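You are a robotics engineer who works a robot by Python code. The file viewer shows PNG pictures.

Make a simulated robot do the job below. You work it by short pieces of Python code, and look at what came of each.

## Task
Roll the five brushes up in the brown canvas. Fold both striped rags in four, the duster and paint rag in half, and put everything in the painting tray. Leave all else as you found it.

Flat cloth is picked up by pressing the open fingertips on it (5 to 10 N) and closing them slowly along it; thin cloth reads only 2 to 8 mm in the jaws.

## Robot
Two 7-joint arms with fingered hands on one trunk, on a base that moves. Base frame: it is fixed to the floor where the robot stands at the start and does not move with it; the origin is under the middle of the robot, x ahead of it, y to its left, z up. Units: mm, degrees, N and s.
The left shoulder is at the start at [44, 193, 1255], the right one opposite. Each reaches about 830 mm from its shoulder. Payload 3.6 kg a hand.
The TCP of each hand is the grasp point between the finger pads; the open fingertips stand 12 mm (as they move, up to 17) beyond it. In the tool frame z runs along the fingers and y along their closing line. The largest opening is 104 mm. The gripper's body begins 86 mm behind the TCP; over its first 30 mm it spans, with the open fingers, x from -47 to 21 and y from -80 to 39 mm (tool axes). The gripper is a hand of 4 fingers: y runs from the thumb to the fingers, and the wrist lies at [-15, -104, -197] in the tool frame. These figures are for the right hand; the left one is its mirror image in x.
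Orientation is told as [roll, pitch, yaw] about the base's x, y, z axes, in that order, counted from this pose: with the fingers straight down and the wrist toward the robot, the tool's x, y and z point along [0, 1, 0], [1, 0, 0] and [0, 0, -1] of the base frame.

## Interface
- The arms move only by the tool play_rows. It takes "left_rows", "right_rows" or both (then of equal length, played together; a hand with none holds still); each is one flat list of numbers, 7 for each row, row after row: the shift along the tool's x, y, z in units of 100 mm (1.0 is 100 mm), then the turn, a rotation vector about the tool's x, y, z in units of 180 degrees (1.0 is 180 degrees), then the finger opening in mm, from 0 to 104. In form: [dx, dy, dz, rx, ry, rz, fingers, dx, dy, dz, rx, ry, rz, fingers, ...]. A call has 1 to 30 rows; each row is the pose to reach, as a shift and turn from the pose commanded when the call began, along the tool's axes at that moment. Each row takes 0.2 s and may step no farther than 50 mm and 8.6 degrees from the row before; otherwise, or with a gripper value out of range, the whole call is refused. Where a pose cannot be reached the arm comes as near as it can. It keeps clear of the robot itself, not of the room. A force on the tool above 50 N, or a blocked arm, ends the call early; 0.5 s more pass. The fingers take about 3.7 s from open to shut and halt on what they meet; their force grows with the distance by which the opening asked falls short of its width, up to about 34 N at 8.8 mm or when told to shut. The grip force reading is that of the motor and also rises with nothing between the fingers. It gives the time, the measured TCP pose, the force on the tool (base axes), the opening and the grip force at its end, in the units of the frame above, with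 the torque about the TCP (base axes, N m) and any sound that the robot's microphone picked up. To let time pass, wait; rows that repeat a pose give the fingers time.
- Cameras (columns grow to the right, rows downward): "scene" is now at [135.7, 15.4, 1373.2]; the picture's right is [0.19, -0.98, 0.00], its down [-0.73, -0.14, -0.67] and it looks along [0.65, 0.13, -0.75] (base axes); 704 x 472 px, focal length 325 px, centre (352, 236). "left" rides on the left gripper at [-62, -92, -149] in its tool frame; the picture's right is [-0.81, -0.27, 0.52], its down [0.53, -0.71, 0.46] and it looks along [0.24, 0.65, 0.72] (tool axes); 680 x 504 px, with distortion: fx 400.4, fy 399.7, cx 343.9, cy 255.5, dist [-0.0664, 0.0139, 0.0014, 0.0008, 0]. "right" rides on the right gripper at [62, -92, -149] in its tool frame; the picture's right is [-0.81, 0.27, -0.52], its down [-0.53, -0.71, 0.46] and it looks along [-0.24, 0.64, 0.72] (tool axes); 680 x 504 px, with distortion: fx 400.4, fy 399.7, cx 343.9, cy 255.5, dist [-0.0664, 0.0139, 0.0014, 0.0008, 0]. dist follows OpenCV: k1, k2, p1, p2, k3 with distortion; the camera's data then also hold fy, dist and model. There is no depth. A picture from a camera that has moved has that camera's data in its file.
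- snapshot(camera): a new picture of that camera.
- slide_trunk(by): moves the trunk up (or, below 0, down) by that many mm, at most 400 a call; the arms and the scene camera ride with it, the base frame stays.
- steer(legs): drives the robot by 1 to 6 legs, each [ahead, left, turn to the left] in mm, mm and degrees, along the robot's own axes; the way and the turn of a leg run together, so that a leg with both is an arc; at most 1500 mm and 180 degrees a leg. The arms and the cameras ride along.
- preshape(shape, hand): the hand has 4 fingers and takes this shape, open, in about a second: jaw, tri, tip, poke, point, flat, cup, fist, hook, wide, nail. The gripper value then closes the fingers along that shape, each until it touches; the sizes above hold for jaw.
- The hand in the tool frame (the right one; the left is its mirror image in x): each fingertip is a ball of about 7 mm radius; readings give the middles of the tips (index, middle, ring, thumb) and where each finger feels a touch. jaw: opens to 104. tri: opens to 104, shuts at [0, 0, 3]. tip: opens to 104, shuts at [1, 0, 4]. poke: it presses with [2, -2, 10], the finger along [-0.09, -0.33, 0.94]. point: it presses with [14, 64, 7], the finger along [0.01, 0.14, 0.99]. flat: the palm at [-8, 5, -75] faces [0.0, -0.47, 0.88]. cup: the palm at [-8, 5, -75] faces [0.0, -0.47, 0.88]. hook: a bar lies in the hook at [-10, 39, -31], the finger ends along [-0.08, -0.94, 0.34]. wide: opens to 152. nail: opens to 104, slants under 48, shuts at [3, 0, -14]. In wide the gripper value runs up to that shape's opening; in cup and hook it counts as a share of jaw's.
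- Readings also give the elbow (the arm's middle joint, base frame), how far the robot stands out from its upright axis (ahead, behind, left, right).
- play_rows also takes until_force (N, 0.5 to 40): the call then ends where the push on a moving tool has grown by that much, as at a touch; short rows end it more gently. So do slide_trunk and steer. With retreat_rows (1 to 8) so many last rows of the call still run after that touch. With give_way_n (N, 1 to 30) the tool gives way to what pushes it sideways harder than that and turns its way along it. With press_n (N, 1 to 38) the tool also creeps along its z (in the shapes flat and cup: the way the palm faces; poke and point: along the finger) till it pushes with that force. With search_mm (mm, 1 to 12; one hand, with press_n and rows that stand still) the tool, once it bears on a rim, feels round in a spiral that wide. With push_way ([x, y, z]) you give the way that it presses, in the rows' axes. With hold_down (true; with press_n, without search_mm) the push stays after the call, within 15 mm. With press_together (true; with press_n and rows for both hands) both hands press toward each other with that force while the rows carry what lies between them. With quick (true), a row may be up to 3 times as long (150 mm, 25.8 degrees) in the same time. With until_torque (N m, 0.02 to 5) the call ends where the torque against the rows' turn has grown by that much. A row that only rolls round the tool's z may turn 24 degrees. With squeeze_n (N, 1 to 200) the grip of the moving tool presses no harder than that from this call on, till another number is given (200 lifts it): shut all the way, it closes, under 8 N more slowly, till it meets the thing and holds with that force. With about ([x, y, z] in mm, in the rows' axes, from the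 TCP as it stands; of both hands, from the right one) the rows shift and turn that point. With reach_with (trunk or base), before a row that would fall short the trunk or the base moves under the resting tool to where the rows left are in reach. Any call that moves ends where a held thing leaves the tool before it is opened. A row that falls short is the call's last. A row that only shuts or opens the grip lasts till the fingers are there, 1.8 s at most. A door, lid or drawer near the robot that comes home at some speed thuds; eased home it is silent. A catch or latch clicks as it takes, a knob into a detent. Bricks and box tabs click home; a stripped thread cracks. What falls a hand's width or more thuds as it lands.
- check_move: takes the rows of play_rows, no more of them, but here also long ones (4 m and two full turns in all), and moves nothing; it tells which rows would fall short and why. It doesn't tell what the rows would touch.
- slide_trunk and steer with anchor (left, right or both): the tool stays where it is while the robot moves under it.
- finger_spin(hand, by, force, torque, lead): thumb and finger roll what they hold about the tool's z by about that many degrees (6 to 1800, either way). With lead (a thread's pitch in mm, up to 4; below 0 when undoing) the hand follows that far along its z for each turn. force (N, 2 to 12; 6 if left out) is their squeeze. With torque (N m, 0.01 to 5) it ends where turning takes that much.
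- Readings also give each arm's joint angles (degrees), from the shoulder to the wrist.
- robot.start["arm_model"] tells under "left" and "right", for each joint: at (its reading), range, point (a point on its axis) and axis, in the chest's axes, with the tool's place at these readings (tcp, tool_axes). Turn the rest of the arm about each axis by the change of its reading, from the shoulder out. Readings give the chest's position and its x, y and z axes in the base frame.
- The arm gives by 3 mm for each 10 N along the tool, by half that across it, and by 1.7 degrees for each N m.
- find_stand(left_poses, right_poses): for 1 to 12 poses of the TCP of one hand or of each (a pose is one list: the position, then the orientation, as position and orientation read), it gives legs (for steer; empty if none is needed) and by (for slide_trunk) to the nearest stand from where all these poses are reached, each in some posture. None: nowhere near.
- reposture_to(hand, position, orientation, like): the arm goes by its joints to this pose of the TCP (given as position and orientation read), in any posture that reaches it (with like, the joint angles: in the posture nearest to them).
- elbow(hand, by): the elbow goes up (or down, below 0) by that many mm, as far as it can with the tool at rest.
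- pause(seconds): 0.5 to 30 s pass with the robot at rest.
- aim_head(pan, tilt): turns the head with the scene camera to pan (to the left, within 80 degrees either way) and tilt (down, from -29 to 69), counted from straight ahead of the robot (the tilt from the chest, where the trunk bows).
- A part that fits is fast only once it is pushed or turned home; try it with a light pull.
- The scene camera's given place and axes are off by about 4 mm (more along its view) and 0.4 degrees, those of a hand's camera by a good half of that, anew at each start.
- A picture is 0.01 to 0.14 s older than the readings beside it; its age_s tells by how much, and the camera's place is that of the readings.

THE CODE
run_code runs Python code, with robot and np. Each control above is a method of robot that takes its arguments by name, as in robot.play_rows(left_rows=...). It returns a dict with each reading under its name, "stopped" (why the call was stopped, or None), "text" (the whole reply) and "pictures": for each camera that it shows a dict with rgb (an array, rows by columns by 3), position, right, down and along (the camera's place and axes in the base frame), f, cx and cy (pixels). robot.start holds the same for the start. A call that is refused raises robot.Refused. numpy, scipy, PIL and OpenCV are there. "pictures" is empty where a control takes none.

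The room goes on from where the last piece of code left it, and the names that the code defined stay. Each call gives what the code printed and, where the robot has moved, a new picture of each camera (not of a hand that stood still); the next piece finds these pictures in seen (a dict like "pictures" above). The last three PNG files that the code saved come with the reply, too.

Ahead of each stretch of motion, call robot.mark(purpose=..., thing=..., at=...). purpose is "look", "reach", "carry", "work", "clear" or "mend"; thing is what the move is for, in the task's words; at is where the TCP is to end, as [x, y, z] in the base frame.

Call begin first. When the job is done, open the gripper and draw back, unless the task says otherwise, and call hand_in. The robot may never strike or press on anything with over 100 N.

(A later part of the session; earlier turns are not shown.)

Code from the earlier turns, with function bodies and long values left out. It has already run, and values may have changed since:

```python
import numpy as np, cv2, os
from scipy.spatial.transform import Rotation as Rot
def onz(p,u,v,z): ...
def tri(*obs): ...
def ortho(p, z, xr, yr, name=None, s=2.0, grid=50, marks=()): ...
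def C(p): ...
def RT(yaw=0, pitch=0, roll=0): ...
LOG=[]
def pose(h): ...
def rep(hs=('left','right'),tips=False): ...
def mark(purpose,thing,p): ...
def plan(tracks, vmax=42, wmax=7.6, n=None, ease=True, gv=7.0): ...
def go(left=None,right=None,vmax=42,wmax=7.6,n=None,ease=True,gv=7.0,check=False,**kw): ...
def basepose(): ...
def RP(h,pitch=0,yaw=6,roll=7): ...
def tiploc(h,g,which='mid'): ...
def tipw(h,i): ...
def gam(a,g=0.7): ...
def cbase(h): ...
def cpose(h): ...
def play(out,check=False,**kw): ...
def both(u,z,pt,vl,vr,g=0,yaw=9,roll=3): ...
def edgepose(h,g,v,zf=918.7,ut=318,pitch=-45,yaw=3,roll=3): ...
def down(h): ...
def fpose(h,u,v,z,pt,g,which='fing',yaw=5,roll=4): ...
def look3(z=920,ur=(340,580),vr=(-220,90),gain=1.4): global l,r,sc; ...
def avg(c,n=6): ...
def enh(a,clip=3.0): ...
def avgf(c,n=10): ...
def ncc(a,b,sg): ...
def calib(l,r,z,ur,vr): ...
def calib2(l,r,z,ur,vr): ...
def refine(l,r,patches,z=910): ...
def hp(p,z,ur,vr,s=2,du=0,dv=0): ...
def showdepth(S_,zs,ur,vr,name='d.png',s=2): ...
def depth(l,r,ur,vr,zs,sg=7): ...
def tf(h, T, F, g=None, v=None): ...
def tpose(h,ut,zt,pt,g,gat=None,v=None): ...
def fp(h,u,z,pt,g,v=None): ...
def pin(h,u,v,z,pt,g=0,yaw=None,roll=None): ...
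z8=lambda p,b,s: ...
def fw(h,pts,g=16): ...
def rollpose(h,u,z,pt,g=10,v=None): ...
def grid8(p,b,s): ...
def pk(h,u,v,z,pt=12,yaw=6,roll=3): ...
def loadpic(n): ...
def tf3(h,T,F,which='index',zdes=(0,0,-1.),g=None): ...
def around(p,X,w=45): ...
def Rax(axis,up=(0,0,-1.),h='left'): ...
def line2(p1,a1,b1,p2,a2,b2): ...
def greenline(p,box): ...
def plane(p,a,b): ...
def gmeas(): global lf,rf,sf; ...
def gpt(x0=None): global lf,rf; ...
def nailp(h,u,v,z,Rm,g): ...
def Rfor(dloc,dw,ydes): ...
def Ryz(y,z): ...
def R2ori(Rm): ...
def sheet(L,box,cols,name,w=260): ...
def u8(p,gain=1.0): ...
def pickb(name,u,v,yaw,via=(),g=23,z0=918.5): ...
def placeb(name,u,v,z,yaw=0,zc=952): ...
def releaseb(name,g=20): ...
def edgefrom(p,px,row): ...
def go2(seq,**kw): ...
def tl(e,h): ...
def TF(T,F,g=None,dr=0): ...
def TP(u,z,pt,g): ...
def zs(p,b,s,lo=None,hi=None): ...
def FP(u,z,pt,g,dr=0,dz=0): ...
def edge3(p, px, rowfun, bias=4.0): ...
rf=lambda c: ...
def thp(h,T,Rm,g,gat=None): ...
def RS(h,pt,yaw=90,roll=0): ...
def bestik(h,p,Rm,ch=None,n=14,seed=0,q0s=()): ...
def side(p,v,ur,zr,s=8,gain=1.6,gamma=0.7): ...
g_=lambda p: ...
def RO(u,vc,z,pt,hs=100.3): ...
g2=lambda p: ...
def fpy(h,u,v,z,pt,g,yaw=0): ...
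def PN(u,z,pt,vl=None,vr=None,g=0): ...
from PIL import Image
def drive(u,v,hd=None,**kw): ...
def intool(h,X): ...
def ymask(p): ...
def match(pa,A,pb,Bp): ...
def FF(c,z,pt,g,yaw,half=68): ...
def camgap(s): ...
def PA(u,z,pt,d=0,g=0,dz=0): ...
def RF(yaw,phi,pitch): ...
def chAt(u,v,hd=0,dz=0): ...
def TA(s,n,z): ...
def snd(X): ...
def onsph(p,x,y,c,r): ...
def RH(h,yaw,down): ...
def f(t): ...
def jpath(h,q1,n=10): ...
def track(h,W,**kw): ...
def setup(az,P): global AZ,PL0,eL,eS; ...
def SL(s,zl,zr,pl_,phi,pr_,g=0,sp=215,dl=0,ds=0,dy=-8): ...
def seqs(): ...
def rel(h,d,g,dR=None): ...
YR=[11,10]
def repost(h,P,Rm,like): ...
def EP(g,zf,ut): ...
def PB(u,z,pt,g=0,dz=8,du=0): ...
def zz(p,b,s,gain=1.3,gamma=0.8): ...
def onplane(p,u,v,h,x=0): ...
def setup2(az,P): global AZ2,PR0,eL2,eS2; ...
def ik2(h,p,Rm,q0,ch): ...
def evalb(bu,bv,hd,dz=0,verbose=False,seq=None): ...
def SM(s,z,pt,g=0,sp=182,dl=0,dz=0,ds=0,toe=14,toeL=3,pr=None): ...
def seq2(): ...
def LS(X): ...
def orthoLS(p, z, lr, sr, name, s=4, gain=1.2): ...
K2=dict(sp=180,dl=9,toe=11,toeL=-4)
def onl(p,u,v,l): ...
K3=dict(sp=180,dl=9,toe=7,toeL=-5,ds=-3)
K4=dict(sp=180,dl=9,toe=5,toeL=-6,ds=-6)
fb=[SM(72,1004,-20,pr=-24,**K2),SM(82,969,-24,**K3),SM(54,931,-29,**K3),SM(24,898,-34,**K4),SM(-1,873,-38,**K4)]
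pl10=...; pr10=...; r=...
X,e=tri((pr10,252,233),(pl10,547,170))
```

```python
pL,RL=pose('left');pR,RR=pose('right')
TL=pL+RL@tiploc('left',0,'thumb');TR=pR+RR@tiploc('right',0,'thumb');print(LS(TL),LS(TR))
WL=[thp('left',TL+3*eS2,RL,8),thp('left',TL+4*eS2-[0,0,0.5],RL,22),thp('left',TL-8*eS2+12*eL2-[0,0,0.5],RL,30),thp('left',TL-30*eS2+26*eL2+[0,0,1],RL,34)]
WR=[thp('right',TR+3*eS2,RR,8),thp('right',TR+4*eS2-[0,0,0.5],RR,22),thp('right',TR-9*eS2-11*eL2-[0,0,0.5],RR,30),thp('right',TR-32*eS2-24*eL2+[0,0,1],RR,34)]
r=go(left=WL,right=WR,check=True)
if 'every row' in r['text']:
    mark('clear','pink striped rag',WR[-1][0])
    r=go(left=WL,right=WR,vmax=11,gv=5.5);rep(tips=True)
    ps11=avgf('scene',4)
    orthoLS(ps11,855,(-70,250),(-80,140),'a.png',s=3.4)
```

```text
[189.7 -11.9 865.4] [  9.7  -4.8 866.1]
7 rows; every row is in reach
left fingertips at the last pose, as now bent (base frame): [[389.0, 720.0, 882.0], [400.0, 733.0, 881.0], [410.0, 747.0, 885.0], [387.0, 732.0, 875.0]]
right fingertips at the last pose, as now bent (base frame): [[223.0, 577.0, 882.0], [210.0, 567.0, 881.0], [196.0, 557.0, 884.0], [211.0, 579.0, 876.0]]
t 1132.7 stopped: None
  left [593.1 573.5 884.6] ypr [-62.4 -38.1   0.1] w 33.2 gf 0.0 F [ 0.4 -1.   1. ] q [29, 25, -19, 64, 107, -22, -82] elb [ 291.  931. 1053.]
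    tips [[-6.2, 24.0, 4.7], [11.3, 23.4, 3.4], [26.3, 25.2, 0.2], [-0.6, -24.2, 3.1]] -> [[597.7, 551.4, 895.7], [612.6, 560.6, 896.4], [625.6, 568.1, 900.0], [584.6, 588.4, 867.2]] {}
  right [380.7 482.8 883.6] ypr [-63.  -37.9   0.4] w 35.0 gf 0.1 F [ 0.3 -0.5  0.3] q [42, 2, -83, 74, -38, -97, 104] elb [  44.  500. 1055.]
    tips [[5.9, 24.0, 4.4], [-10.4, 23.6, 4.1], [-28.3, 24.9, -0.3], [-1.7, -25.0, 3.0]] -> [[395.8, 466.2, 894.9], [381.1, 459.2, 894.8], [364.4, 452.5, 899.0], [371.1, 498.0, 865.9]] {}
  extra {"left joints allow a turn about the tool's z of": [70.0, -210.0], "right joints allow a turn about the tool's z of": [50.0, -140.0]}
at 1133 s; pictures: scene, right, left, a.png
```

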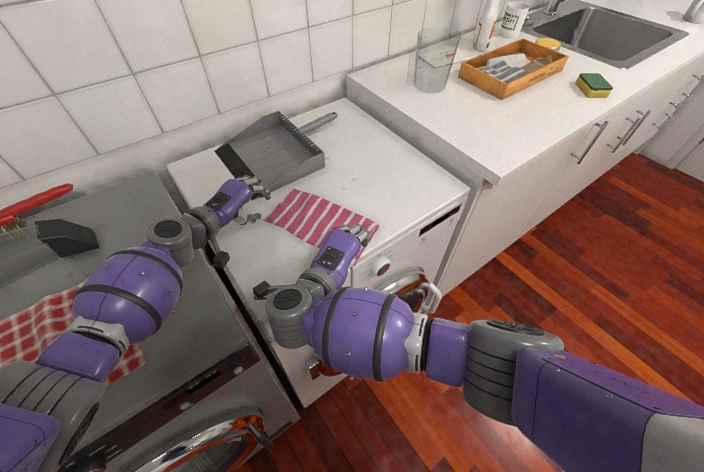

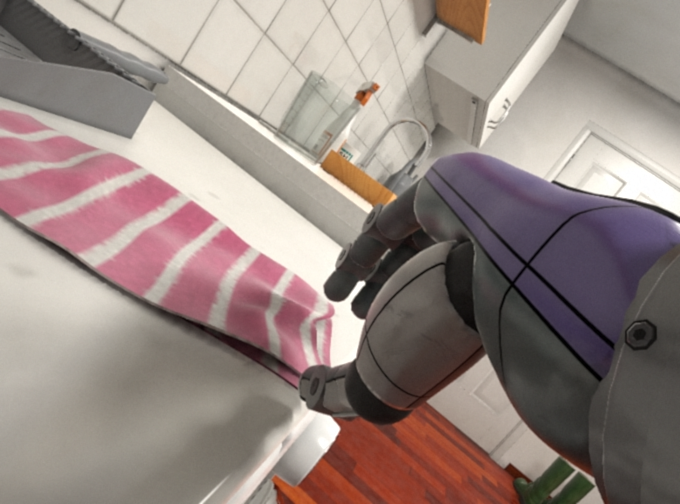

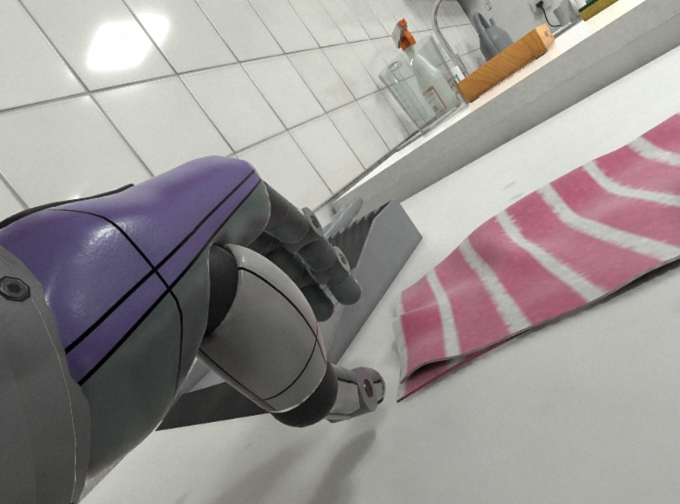

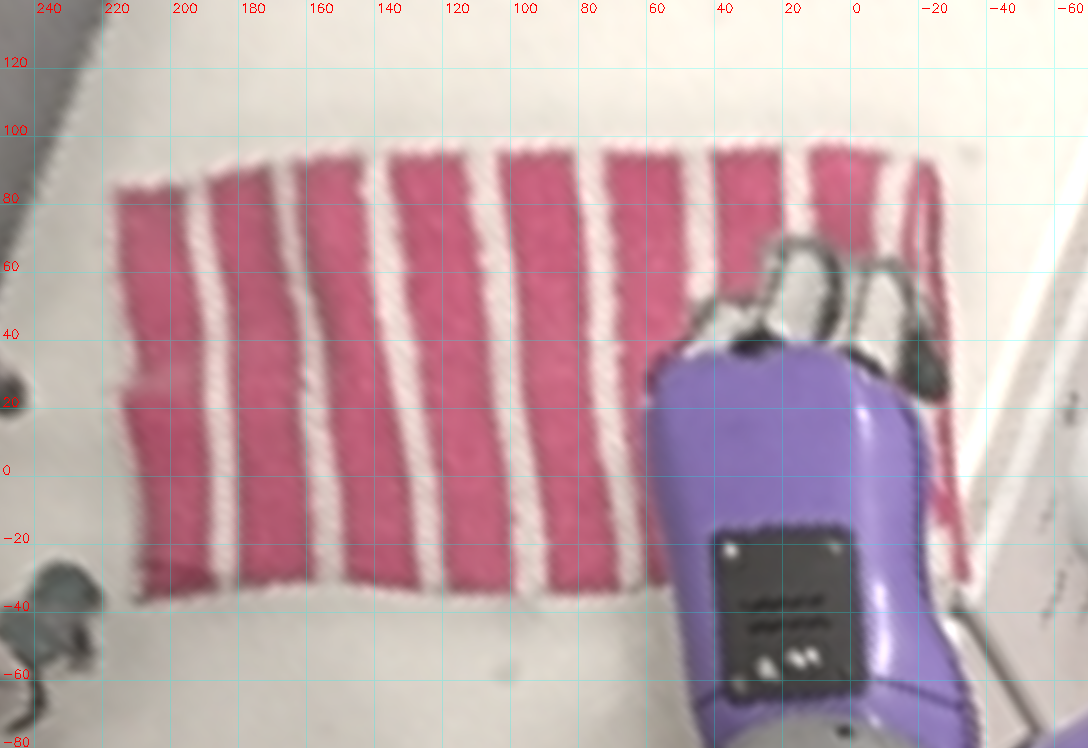

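```python
bu,bv,bh=basepose();Qb=Rot.from_euler('z',bh,degrees=True).as_matrix()
def relB(h,x,y,z,pt,g): return (np.array([bu,bv,0])+Qb@[x,y,z],Qb@RP(h,pt,*YR),g)
pL,RL=pose('left');pR,RR=pose('right')
WL=[(pL-12*eS2+[0,0,45],RT(-60,-30,0),36),(np.array([500,585,965.]),RT(-54,-16,-4),38),relB('left',400,55,960,0,40)]
WR=[(pR-12*eS2-10*eL2+[0,0,45],RT(-56,-30,0),36),(np.array([320,470,965.]),RT(-38,-14,4),38),relB('right',400,-55,960,0,40)]
out=plan({'left':WL,'right':WR})
def keypts(h,P,Q):
    s=1 if h=='right' else -1
    return np.array([P+Q@np.array([s*x,y,z]) for x,y,z in[(0,0,0),(0,-20,-90),(62,-92,-149),(-15,-104,-197)]])
for i in range(len(out['left'][0])):
    a=keypts('left',out['left'][0][i],out['left'][1][i]);b=keypts('right',out['right'][0][i],out['right'][1][i])
    D=np.linalg.norm(a[:,None]-b[None],axis=2);print(D.min().round(),np.unravel_index(D.argmin(),D.shape),D[3,3].round())
track('left',WL);track('right',WR)
r=go(left=WL,right=WR,check=True)
```

```text
115.0 (np.int64(2), np.int64(2)) 268.0
128.0 (np.int64(2), np.int64(2)) 282.0
144.0 (np.int64(2), np.int64(2)) 299.0
150.0 (np.int64(2), np.int64(2)) 308.0
150.0 (np.int64(2), np.int64(2)) 311.0
144.0 (np.int64(2), np.int64(2)) 307.0
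129.0 (np.int64(2), np.int64(2)) 294.0
109.0 (np.int64(2), np.int64(2)) 276.0
88.0 (np.int64(2), np.int64(2)) 257.0
76.0 (np.int64(2), np.int64(2)) 246.0
[592. 579. 904.] [30, 32, -27, 72, 91, -17, -56] 0.0 wrist [ 511.  761. 1006.] elb [ 306.  956. 1069.]
[588. 585. 932.] [28, 30, -18, 81, 59, -29, -27] 0.0 wrist [ 507.  755. 1052.] elb [ 297.  955. 1062.]
[560. 585. 952.] [25, 28, -14, 92, 44, -42, -12] 0.0 wrist [ 484.  743. 1089.] elb [ 286.  953. 1054.]
[516. 585. 964.] [23, 26, -13, 103, 34, -55, 0] 0.0 wrist [ 446.  731. 1117.] elb [ 270.  950. 1043.]
[477. 584. 965.] [21, 24, -14, 109, 28, -63, 7] 0.0 wrist [ 414.  721. 1130.] elb [ 258.  946. 1036.]
[440. 580. 965.] [19, 21, -16, 114, 24, -71, 13] 0.0 wrist [ 384.  709. 1139.] elb [ 246.  938. 1029.]
[402. 574. 964.] [19, 18, -19, 118, 19, -78, 18] 0.0 wrist [ 354.  694. 1146.] elb [ 232.  926. 1021.]
[369. 567. 962.] [18, 15, -22, 120, 16, -83, 22] 0.0 wrist [ 329.  680. 1150.] elb [ 221.  913. 1016.]
[351. 563. 960.] [18, 13, -24, 121, 14, -86, 24] 0.0 wrist [ 315.  672. 1151.] elb [ 214.  906. 1014.]
[377. 486. 901.] [43, 5, -82, 82, -35, -98, 100] 0.0 wrist [ 266.  652. 1001.] elb [  37.  484. 1057.]
[368. 490. 927.] [44, 10, -80, 94, -30, -99, 93] 0.0 wrist [ 251.  640. 1043.] elb [  26.  458. 1063.]
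[356. 487. 943.] [45, 16, -78, 104, -23, -96, 88] 0.0 wrist [ 230.  616. 1076.] elb [   8.  431. 1070.]
[341. 478. 956.] [46, 23, -75, 112, -15, -92, 83] 0.0 wrist [ 210.  584. 1103.] elb [ -14.  402. 1082.]
[327. 471. 964.] [47, 29, -72, 118, -6, -87, 80] 0.0 wrist [ 193.  553. 1123.] elb [ -36.  378. 1094.]
[314. 470. 965.] [48, 34, -70, 121, 4, -82, 76] 0.0 wrist [ 181.  527. 1135.] elb [ -54.  361. 1107.]
[302. 471. 964.] [49, 38, -68, 122, 14, -77, 72] 0.0 wrist [ 175.  502. 1145.] elb [ -68.  347. 1120.]
[292. 472. 962.] [50, 41, -67, 122, 23, -72, 68] 0.0 wrist [ 172.  482. 1150.] elb [ -78.  338. 1130.]
[287. 474. 960.] [50, 43, -67, 121, 28, -70, 65] 0.0 wrist [ 172.  472. 1151.] elb [ -82.  334. 1136.]
10 rows; every row is in reach
left fingertips at the last pose, as now bent (base frame): [[181.0, 625.0, 956.0], [189.0, 640.0, 954.0], [198.0, 653.0, 955.0], [142.0, 653.0, 956.0]]
right fingertips at the last pose, as now bent (base frame): [[154.0, 543.0, 958.0], [152.0, 526.0, 955.0], [151.0, 509.0, 956.0], [104.0, 542.0, 957.0]]
at 1133 s; pictures: scene
```

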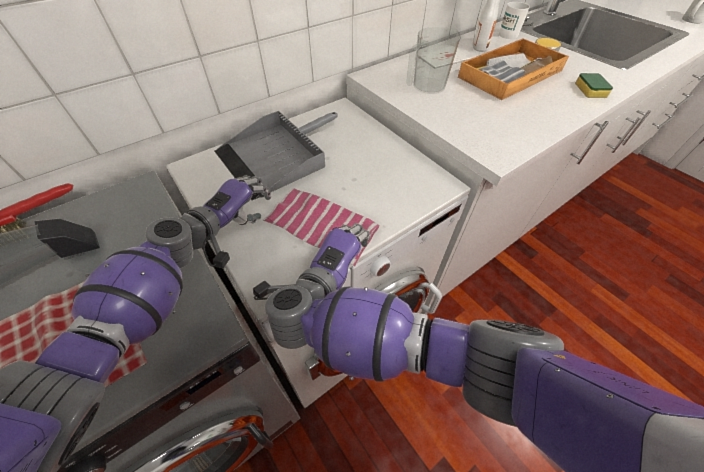

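```python
mark('clear','pink striped rag',WR[-1][0])
r=go(left=WL,right=WR,vmax=36)
if not r['stopped']:
    mark('reach','pink striped rag',(416,435,960))
    drive(16,490,0)
rep()
ps12=avgf('scene',5);pl12=avgf('left',4);pr12=avgf('right',4)
ortho(u8(pl12,1.5),856,(320,660),(340,640),'a.png',s=3,grid=20);_=ortho(u8(pr12,1.2),856,(320,660),(340,640),'b.png',s=3,grid=20);_=ortho(u8(ps12,1.2),856,(320,660),(340,640),'c.png',s=3,grid=20)
```

```text
[101.03300554090966, -242.2942463026527, 35.7] None (np.float64(17.0), np.float64(499.7), -0.9)
t 1138.4 stopped: None
  left [417.  546.1 959.6] ypr [-11.7  -0.1  -9.6] w 39.5 gf 0.1 F [ 0.  -0.6  1. ] q [24, 23, -33, 121, 18, -83, 36] elb [ 134.  798. 1036.]
  right [414.5 437.9 960.4] ypr [10.1 -0.2  9.7] w 40.2 gf 0.0 F [0.3 0.  0.4] q [51, 42, -68, 121, 27, -70, 66] elb [ 193.  112. 1136.]
at 1138 s; pictures: scene, right, left, a.png, b.png, c.png
```

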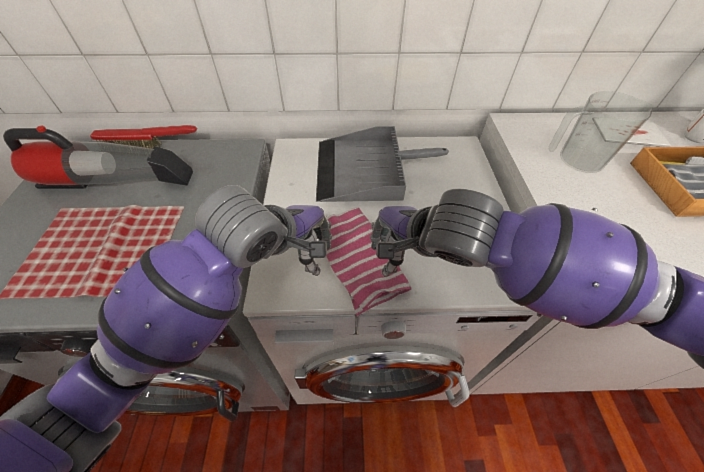

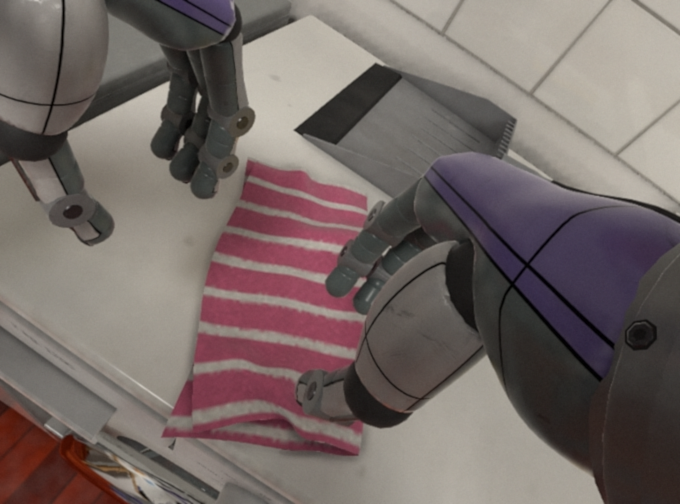

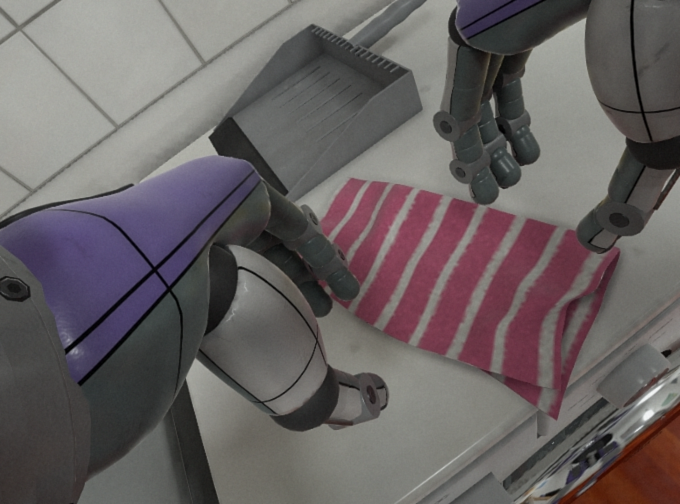

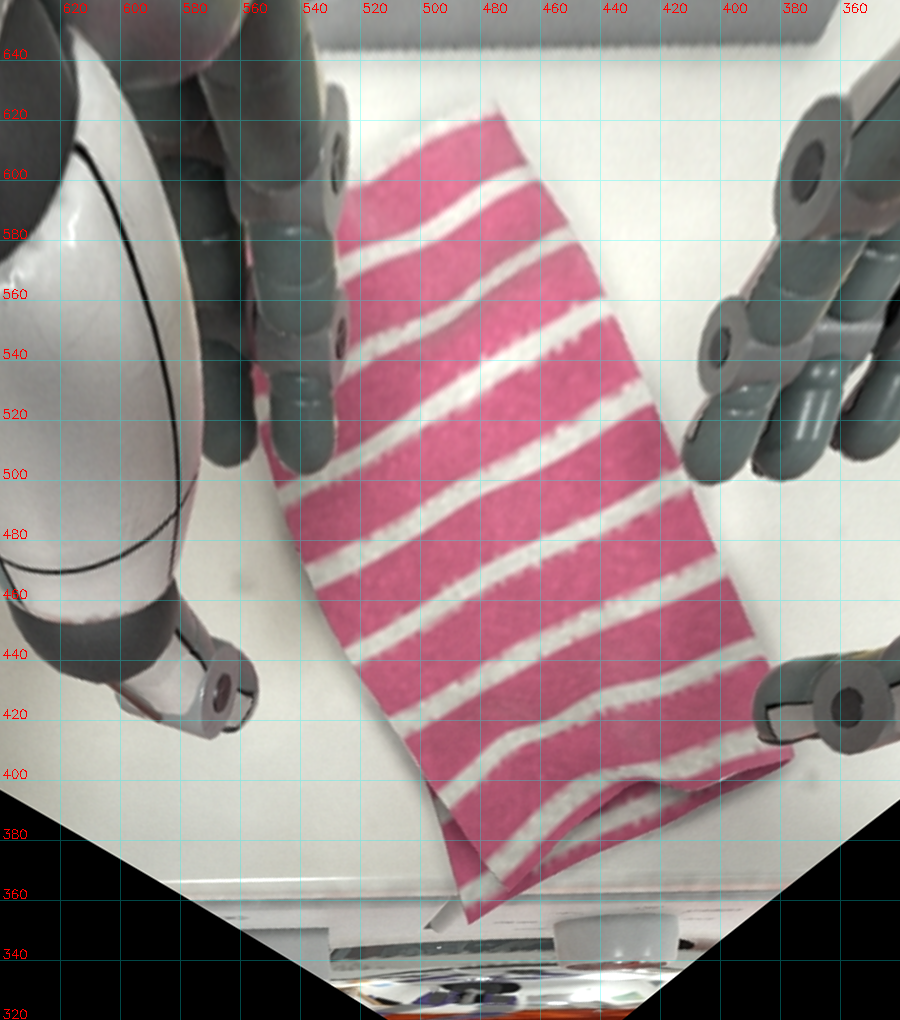

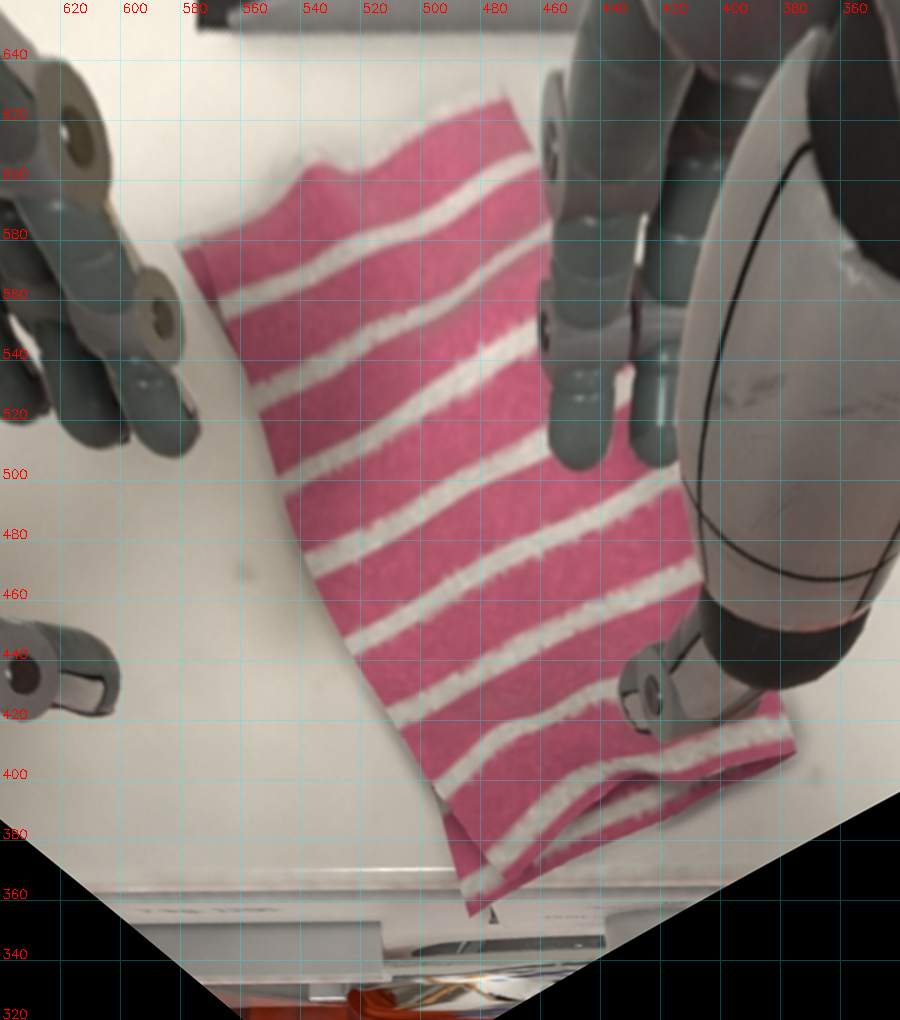

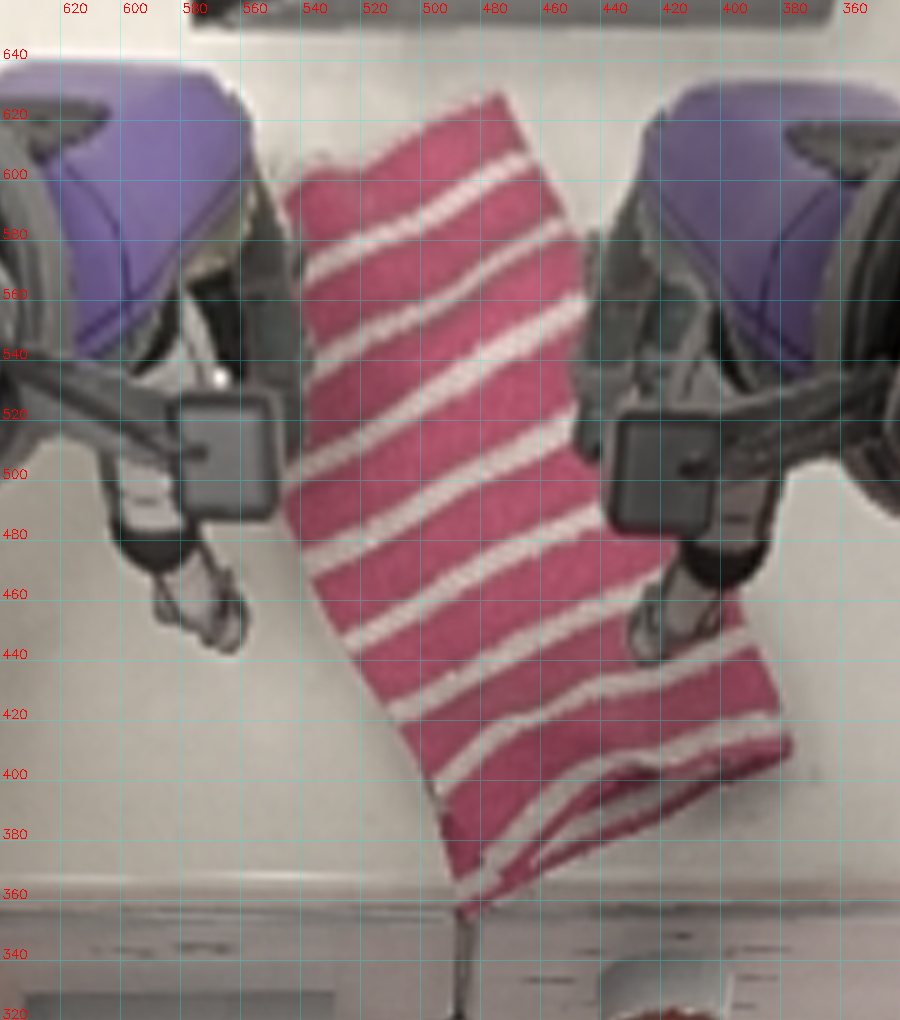

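```python
for i in range(395,402):
    r=LOG[i];print(i,C(r['left_force']).round(1),C(r['right_force']).round(1),r.get('stopped'))
c0=(413,444.5)
a1=FF(c0,900,4,40,20,40);a2=FF(c0,872,6,40,25,35.5);a3=FF(c0,859.6,6,40,25,35.5)
d1=FF((398,466),859.6,6,40,13,35.5);d2=FF((377,488),859.6,6,40,0,35.5)
print([camgap(s) for s in(a1,a2,a3,d1,d2)],d2['left'][0],d2['right'][0])
r=go2([a1,a2,a3,d1,d2],check=True)
for h in('left','right'): track(h,[w[h] for w in(a1,a2,a3,d1,d2)])
```

```text
395 [ 0.  -0.6  0.9] [ 0.1 -0.   0.1] None
396 [ 0.5 -0.9  2.6] [ 0.7 -0.3  4.7] None
397 [ 0.3 -0.7  1.4] [-0.1  0.   3.3] None
398 [ 1.2 -0.5  1. ] [ 0.3 -0.1 -0.3] None
399 [ 1.1 -0.6  1. ] [ 0.4 -0.2  0.5] None
400 [ 1.4 -0.8  1.5] [ 0.3 -0.2  0.5] None
401 [ 0.6 -4.1  1.1] [ 0.2  3.6 -0.5] None
[np.float64(52.9), np.float64(43.9), np.float64(43.9), np.float64(43.9), np.float64(43.9)] [350.76300361 526.91688881 866.75506054] [350.76300361 449.08311119 866.75506054]
9 rows; every row is in reach
left fingertips at the last pose, as now bent (base frame): [[201.0, 605.0, 861.0], [199.0, 621.0, 858.0], [198.0, 638.0, 859.0], [147.0, 605.0, 867.0]]
right fingertips at the last pose, as now bent (base frame): [[218.0, 553.0, 861.0], [226.0, 538.0, 858.0], [234.0, 523.0, 859.0], [173.0, 521.0, 867.0]]
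[406. 531. 957.] [23, 21, -35, 122, 13, -85, 40] 0.0 wrist [ 312.  595. 1149.] elb [ 128.  784. 1029.]
[389. 508. 945.] [20, 16, -39, 122, 4, -88, 46] 0.0 wrist [ 293.  562. 1139.] elb [ 117.  758. 1018.]
[376. 487. 923.] [18, 11, -42, 119, -5, -89, 53] 0.0 wrist [ 279.  531. 1119.] elb [ 101.  731. 1009.]
[373. 472. 896.] [16, 7, -44, 113, -11, -88, 59] 0.0 wrist [ 277.  506. 1095.] elb [  91.  709. 1004.]
[372. 470. 867.] [14, 7, -44, 109, -12, -84, 62] 0.0 wrist [ 279.  503. 1067.] elb [  84.  708. 1003.]
[367. 489. 867.] [14, 13, -43, 112, -5, -81, 56] 0.0 wrist [ 278.  534. 1067.] elb [  84.  739. 1006.]
[360. 507. 867.] [14, 18, -42, 115, 2, -78, 50] 0.0 wrist [ 278.  562. 1067.] elb [  83.  769. 1012.]
[354. 520. 867.] [14, 23, -41, 116, 8, -75, 45] 0.0 wrist [ 278.  584. 1067.] elb [  82.  792. 1019.]
[351. 527. 867.] [14, 25, -41, 117, 12, -74, 43] 0.0 wrist [ 279.  595. 1067.] elb [  82.  803. 1023.]
[411. 426. 957.] [51, 46, -68, 121, 30, -66, 62] 0.0 wrist [ 322.  355. 1150.] elb [ 186.   99. 1145.]
[406. 408. 945.] [51, 50, -69, 119, 37, -59, 54] 0.0 wrist [ 329.  330. 1140.] elb [ 177.   83. 1157.]
[403. 397. 924.] [52, 51, -71, 115, 44, -52, 42] 0.0 wrist [ 341.  310. 1120.] elb [ 174.   78. 1162.]
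[404. 396. 897.] [53, 49, -74, 108, 52, -47, 30] 0.0 wrist [ 358.  304. 1095.] elb [ 180.   84. 1158.]
[405. 399. 867.] [52, 47, -76, 102, 53, -44, 26] 0.0 wrist [ 366.  308. 1067.] elb [ 185.   96. 1148.]
[390. 414. 867.] [47, 46, -73, 107, 41, -49, 40] 0.0 wrist [ 339.  329. 1067.] elb [ 174.  100. 1133.]
[373. 430. 867.] [42, 44, -71, 112, 30, -56, 53] 0.0 wrist [ 312.  351. 1067.] elb [ 163.  108. 1115.]
[359. 442. 867.] [39, 42, -70, 116, 22, -61, 62] 0.0 wrist [ 290.  371. 1067.] elb [ 155.  117. 1101.]
[351. 449. 867.] [37, 40, -70, 117, 19, -65, 66] 0.0 wrist [ 279.  381. 1067.] elb [ 151.  122. 1094.]
at 1138 s; pictures: scene
```

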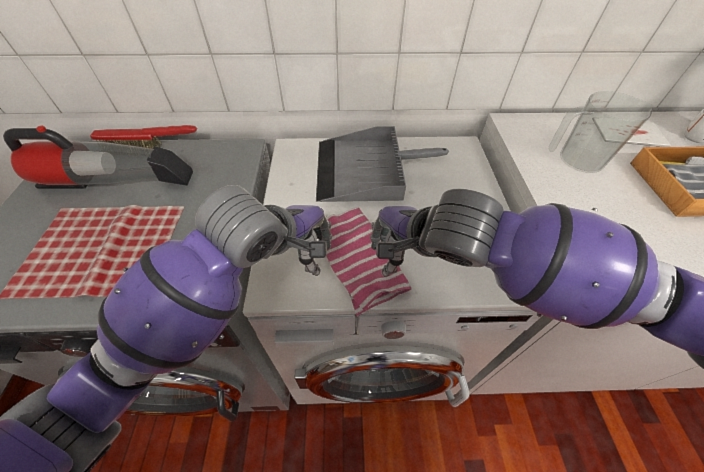

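```python
mark('reach','pink striped rag',a3['right'][0])
r=go2([a1,a2],vmax=28)
r=go2([a3],vmax=5,ease=False);rep(tips=True)
```

```text
t 1141.2 stopped: None
  left [373.5 468.5 867.8] ypr [ 13.9   5.7 -11.1] w 39.5 gf 0.0 F [ 0.4 -0.   3.4] q [19, 10, -49, 108, -9, -86, 69] elb [ 106.  724. 1009.]
    tips [[-5.6, 26.7, 4.0], [11.0, 26.8, 4.5], [27.4, 28.7, -0.2], [-0.2, -27.2, 4.3]] -> [[400.5, 468.7, 862.3], [396.4, 484.4, 858.6], [394.3, 501.4, 859.9], [347.1, 460.9, 866.3]] {}
  right [406.5 398.4 867.6] ypr [36.1  5.9 11. ] w 40.2 gf 0.0 F [ 0.4 -0.7  2.3] q [52, 46, -76, 101, 55, -44, 23] elb [ 187.   97. 1148.]
    tips [[5.9, 27.5, 4.5], [-11.2, 26.2, 2.8], [-27.6, 26.8, -0.3], [-0.1, -27.4, 3.4]] -> [[424.4, 419.7, 861.5], [433.3, 405.0, 860.0], [443.6, 391.8, 859.9], [383.8, 382.6, 867.1]] {}
  extra {"left joints allow a turn about the tool's z of": [250.0, -30.0], "right joints allow a turn about the tool's z of": [70.0, -160.0]}
at 1141 s; pictures: scene, right, left
```

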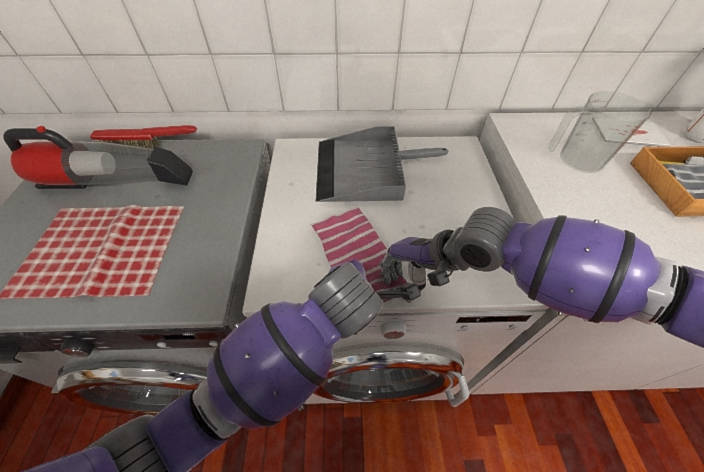

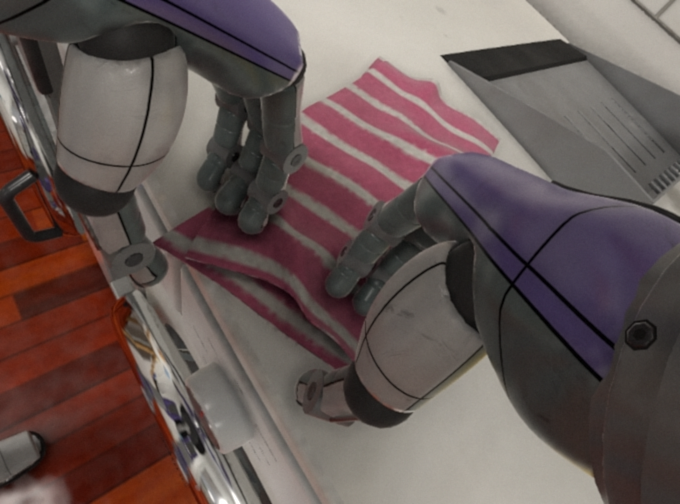

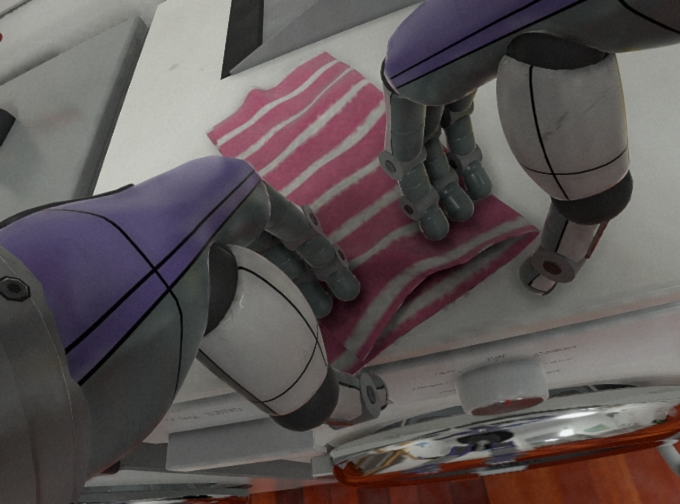

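```python
d1=FF((398,466),859.4,6,40,13,35.5);d2=FF((377,488),859.4,6,40,0,35.5)
mark('work','pink striped rag',d2['right'][0])
r=go2([d1,d2],vmax=7,wmax=2.6);rep(tips=True)
ps13=avgf('scene',4);pl13=avgf('left',4);pr13=avgf('right',4)
ortho(u8(pl13,1.7),853,(310,620),(390,590),'a.png',s=3.3,grid=20);_=ortho(u8(pr13,1.4),853,(310,620),(390,590),'b.png',s=3.3,grid=20)
```

```text
t 1144.3 stopped: None
  left [350.9 527.5 868.5] ypr [-10.8   6.  -11.3] w 39.2 gf 0.0 F [-0.1 -0.5  2.6] q [18, 29, -47, 118, 13, -72, 49] elb [ 101.  822. 1036.]
    tips [[-5.6, 26.7, 4.0], [11.0, 26.8, 4.5], [27.4, 28.7, -0.2], [-0.2, -27.2, 4.3]] -> [[375.5, 516.4, 862.9], [378.2, 532.4, 859.2], [383.4, 548.7, 860.4], [323.7, 531.6, 867.2]] {}
  right [350.8 448.4 868. ] ypr [11.   5.7 11. ] w 40.9 gf 0.1 F [ 1.  -0.4  2.8] q [38, 41, -70, 118, 18, -65, 67] elb [ 153.  121. 1095.]
    tips [[5.9, 27.5, 4.5], [-10.8, 26.2, 3.8], [-28.5, 27.8, 0.4], [-0.1, -27.4, 3.4]] -> [[376.1, 460.0, 862.0], [377.7, 443.5, 859.6], [382.7, 426.1, 859.4], [323.6, 443.6, 867.4]] {}
  extra {"left joints allow a turn about the tool's z of": [220.0, -60.0], "right joints allow a turn about the tool's z of": [110.0, -50.0]}
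at 1144 s; pictures: scene, right, left, a.png, b.png
```

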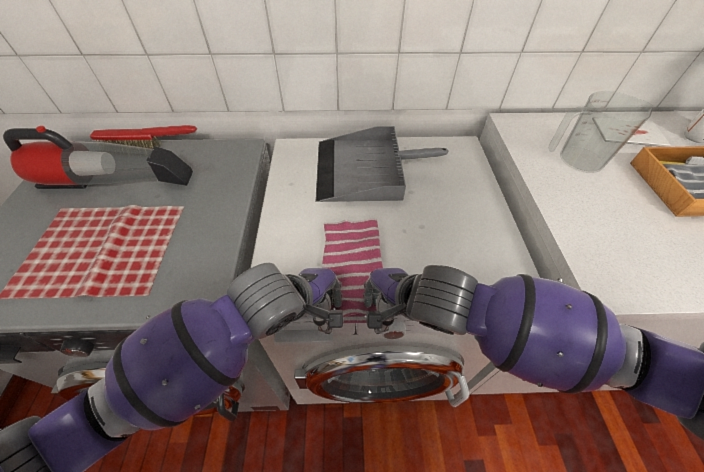

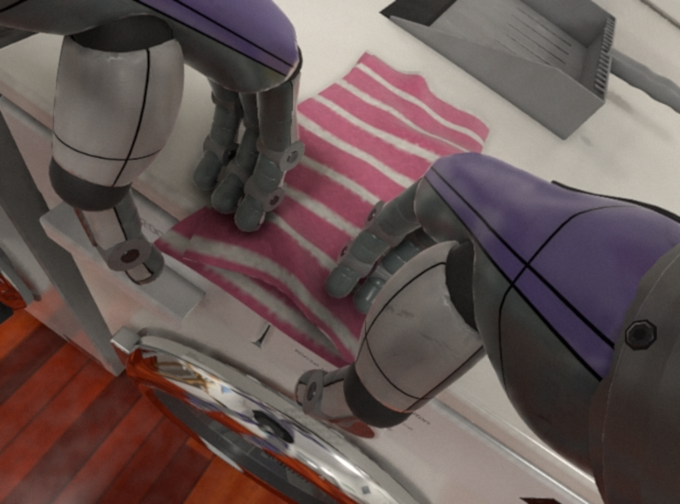

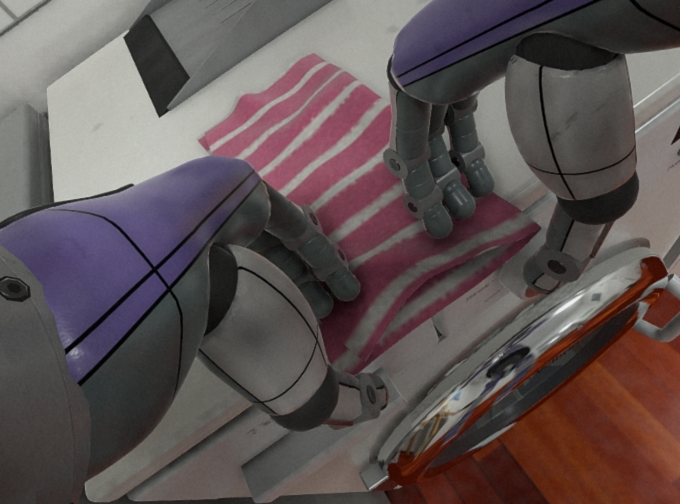

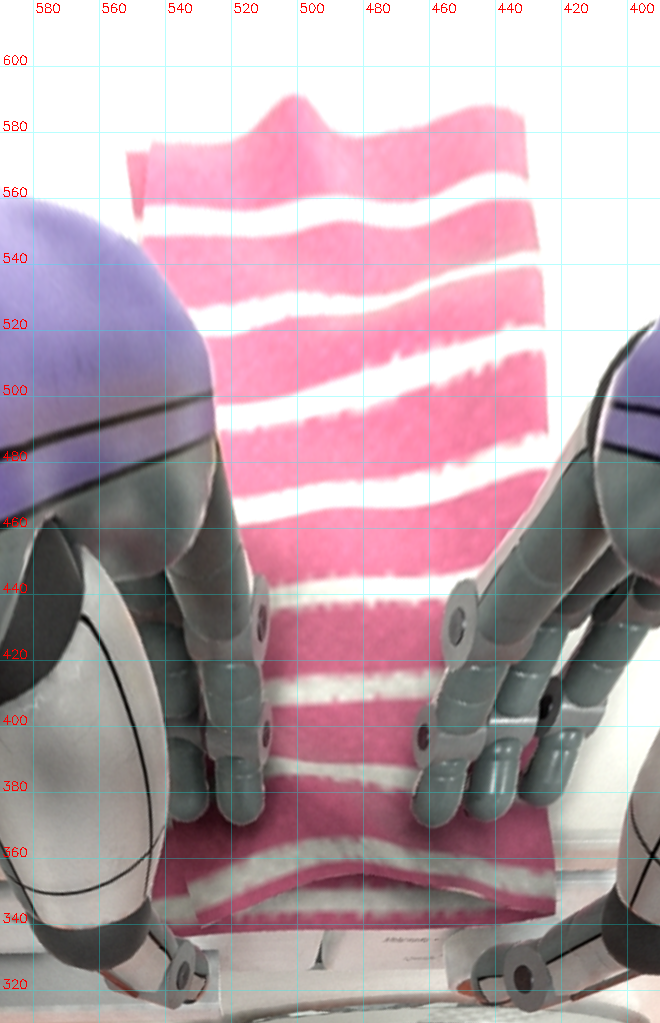

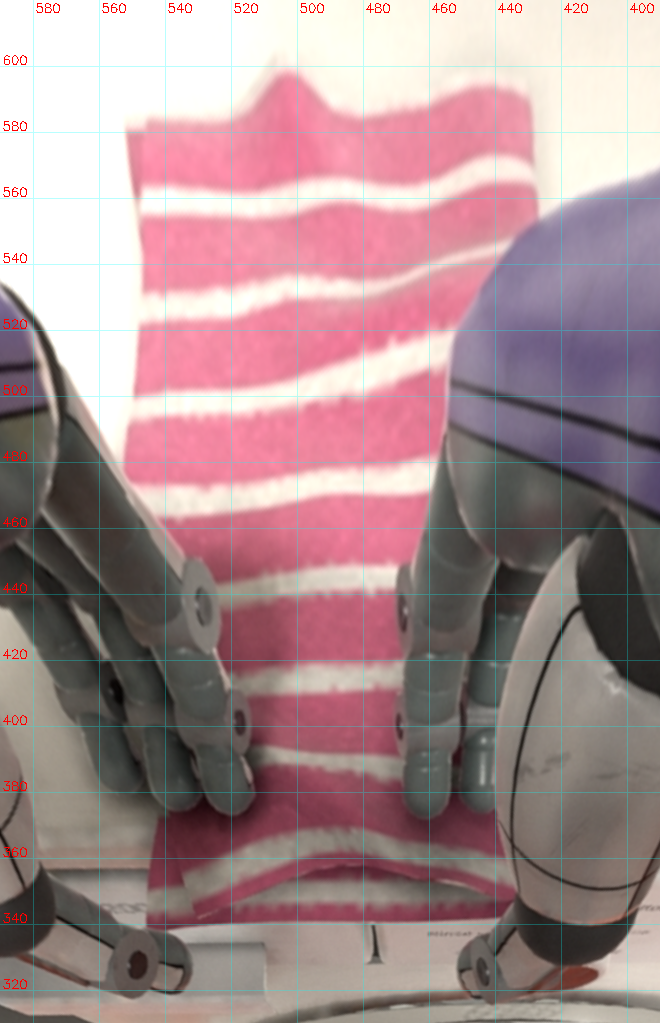

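```python
VL,VR=526.0,448.5
sq=[FP(377,859.4,-10,40),FP(376.5,859.2,-31,35),EP(26,859,353),EP(17,859.5,356)]
print([camgap(s) for s in sq]);r=go2(sq,check=True)
if 'every row' in r['text']:
    mark('reach','pink striped rag',sq[-1]['right'][0])
    r=go2(sq,vmax=12,wmax=5.5,gv=4);rep(tips=True)
    pl14=avgf('left',3);pr14=avgf('right',3)
    Image.fromarray(zz(pl14,(300,150,640,430),3,2.0)).save('a.png');Image.fromarray(zz(pr14,(60,150,400,430),3,1.6)).save('b.png')
```

```text
[np.float64(43.5), np.float64(43.5), np.float64(43.5), np.float64(43.5)]
10 rows; every row is in reach
left fingertips at the last pose, as now bent (base frame): [[210.0, 607.0, 868.0], [209.0, 624.0, 868.0], [206.0, 639.0, 872.0], [170.0, 611.0, 832.0]]
right fingertips at the last pose, as now bent (base frame): [[226.0, 556.0, 868.0], [235.0, 541.0, 868.0], [243.0, 526.0, 872.0], [196.0, 529.0, 830.0]]
t 1148.0 stopped: None
  left [363.9 524.8 852.9] ypr [-15.6 -43.7   0.5] w 16.8 gf 5.3 F [-0.7 -1.5  3.2] q [-7, 22, -42, 102, -89, -30, 100] elb [ -28.  790. 1018.]
    tips [[-5.6, 12.1, 2.8], [11.4, 13.2, 1.6], [27.5, 12.4, 0.0], [-0.8, -5.0, -0.1]] -> [[372.7, 516.6, 859.2], [377.1, 533.0, 860.9], [379.8, 548.9, 861.6], [360.1, 525.0, 849.5]] {'left_touch': [None, None, None, [2.9, -4.0, 6.7]]}
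  right [364.4 449.3 853.7] ypr [ 15.3 -44.   -0.7] w 18.9 gf 6.9 F [-0.7  1.2  3.8] q [13, 36, -70, 103, -76, -51, 107] elb [  51.  143. 1044.]
    tips [[5.6, 13.4, 2.5], [-11.1, 13.5, 1.7], [-28.2, 13.6, 0.0], [1.2, -2.8, -1.4]] -> [[374.0, 457.7, 861.2], [377.8, 441.4, 862.0], [381.1, 424.6, 863.4], [361.3, 449.7, 852.8]] {'right_touch': [None, None, None, [-4.8, -2.3, 6.9]]}
  extra {"left joints allow a turn about the tool's z of": [310.0, 0.0], "right joints allow a turn about the tool's z of": [30.0, -120.0]}
at 1149 s; pictures: scene, right, left, a.png, b.png
```

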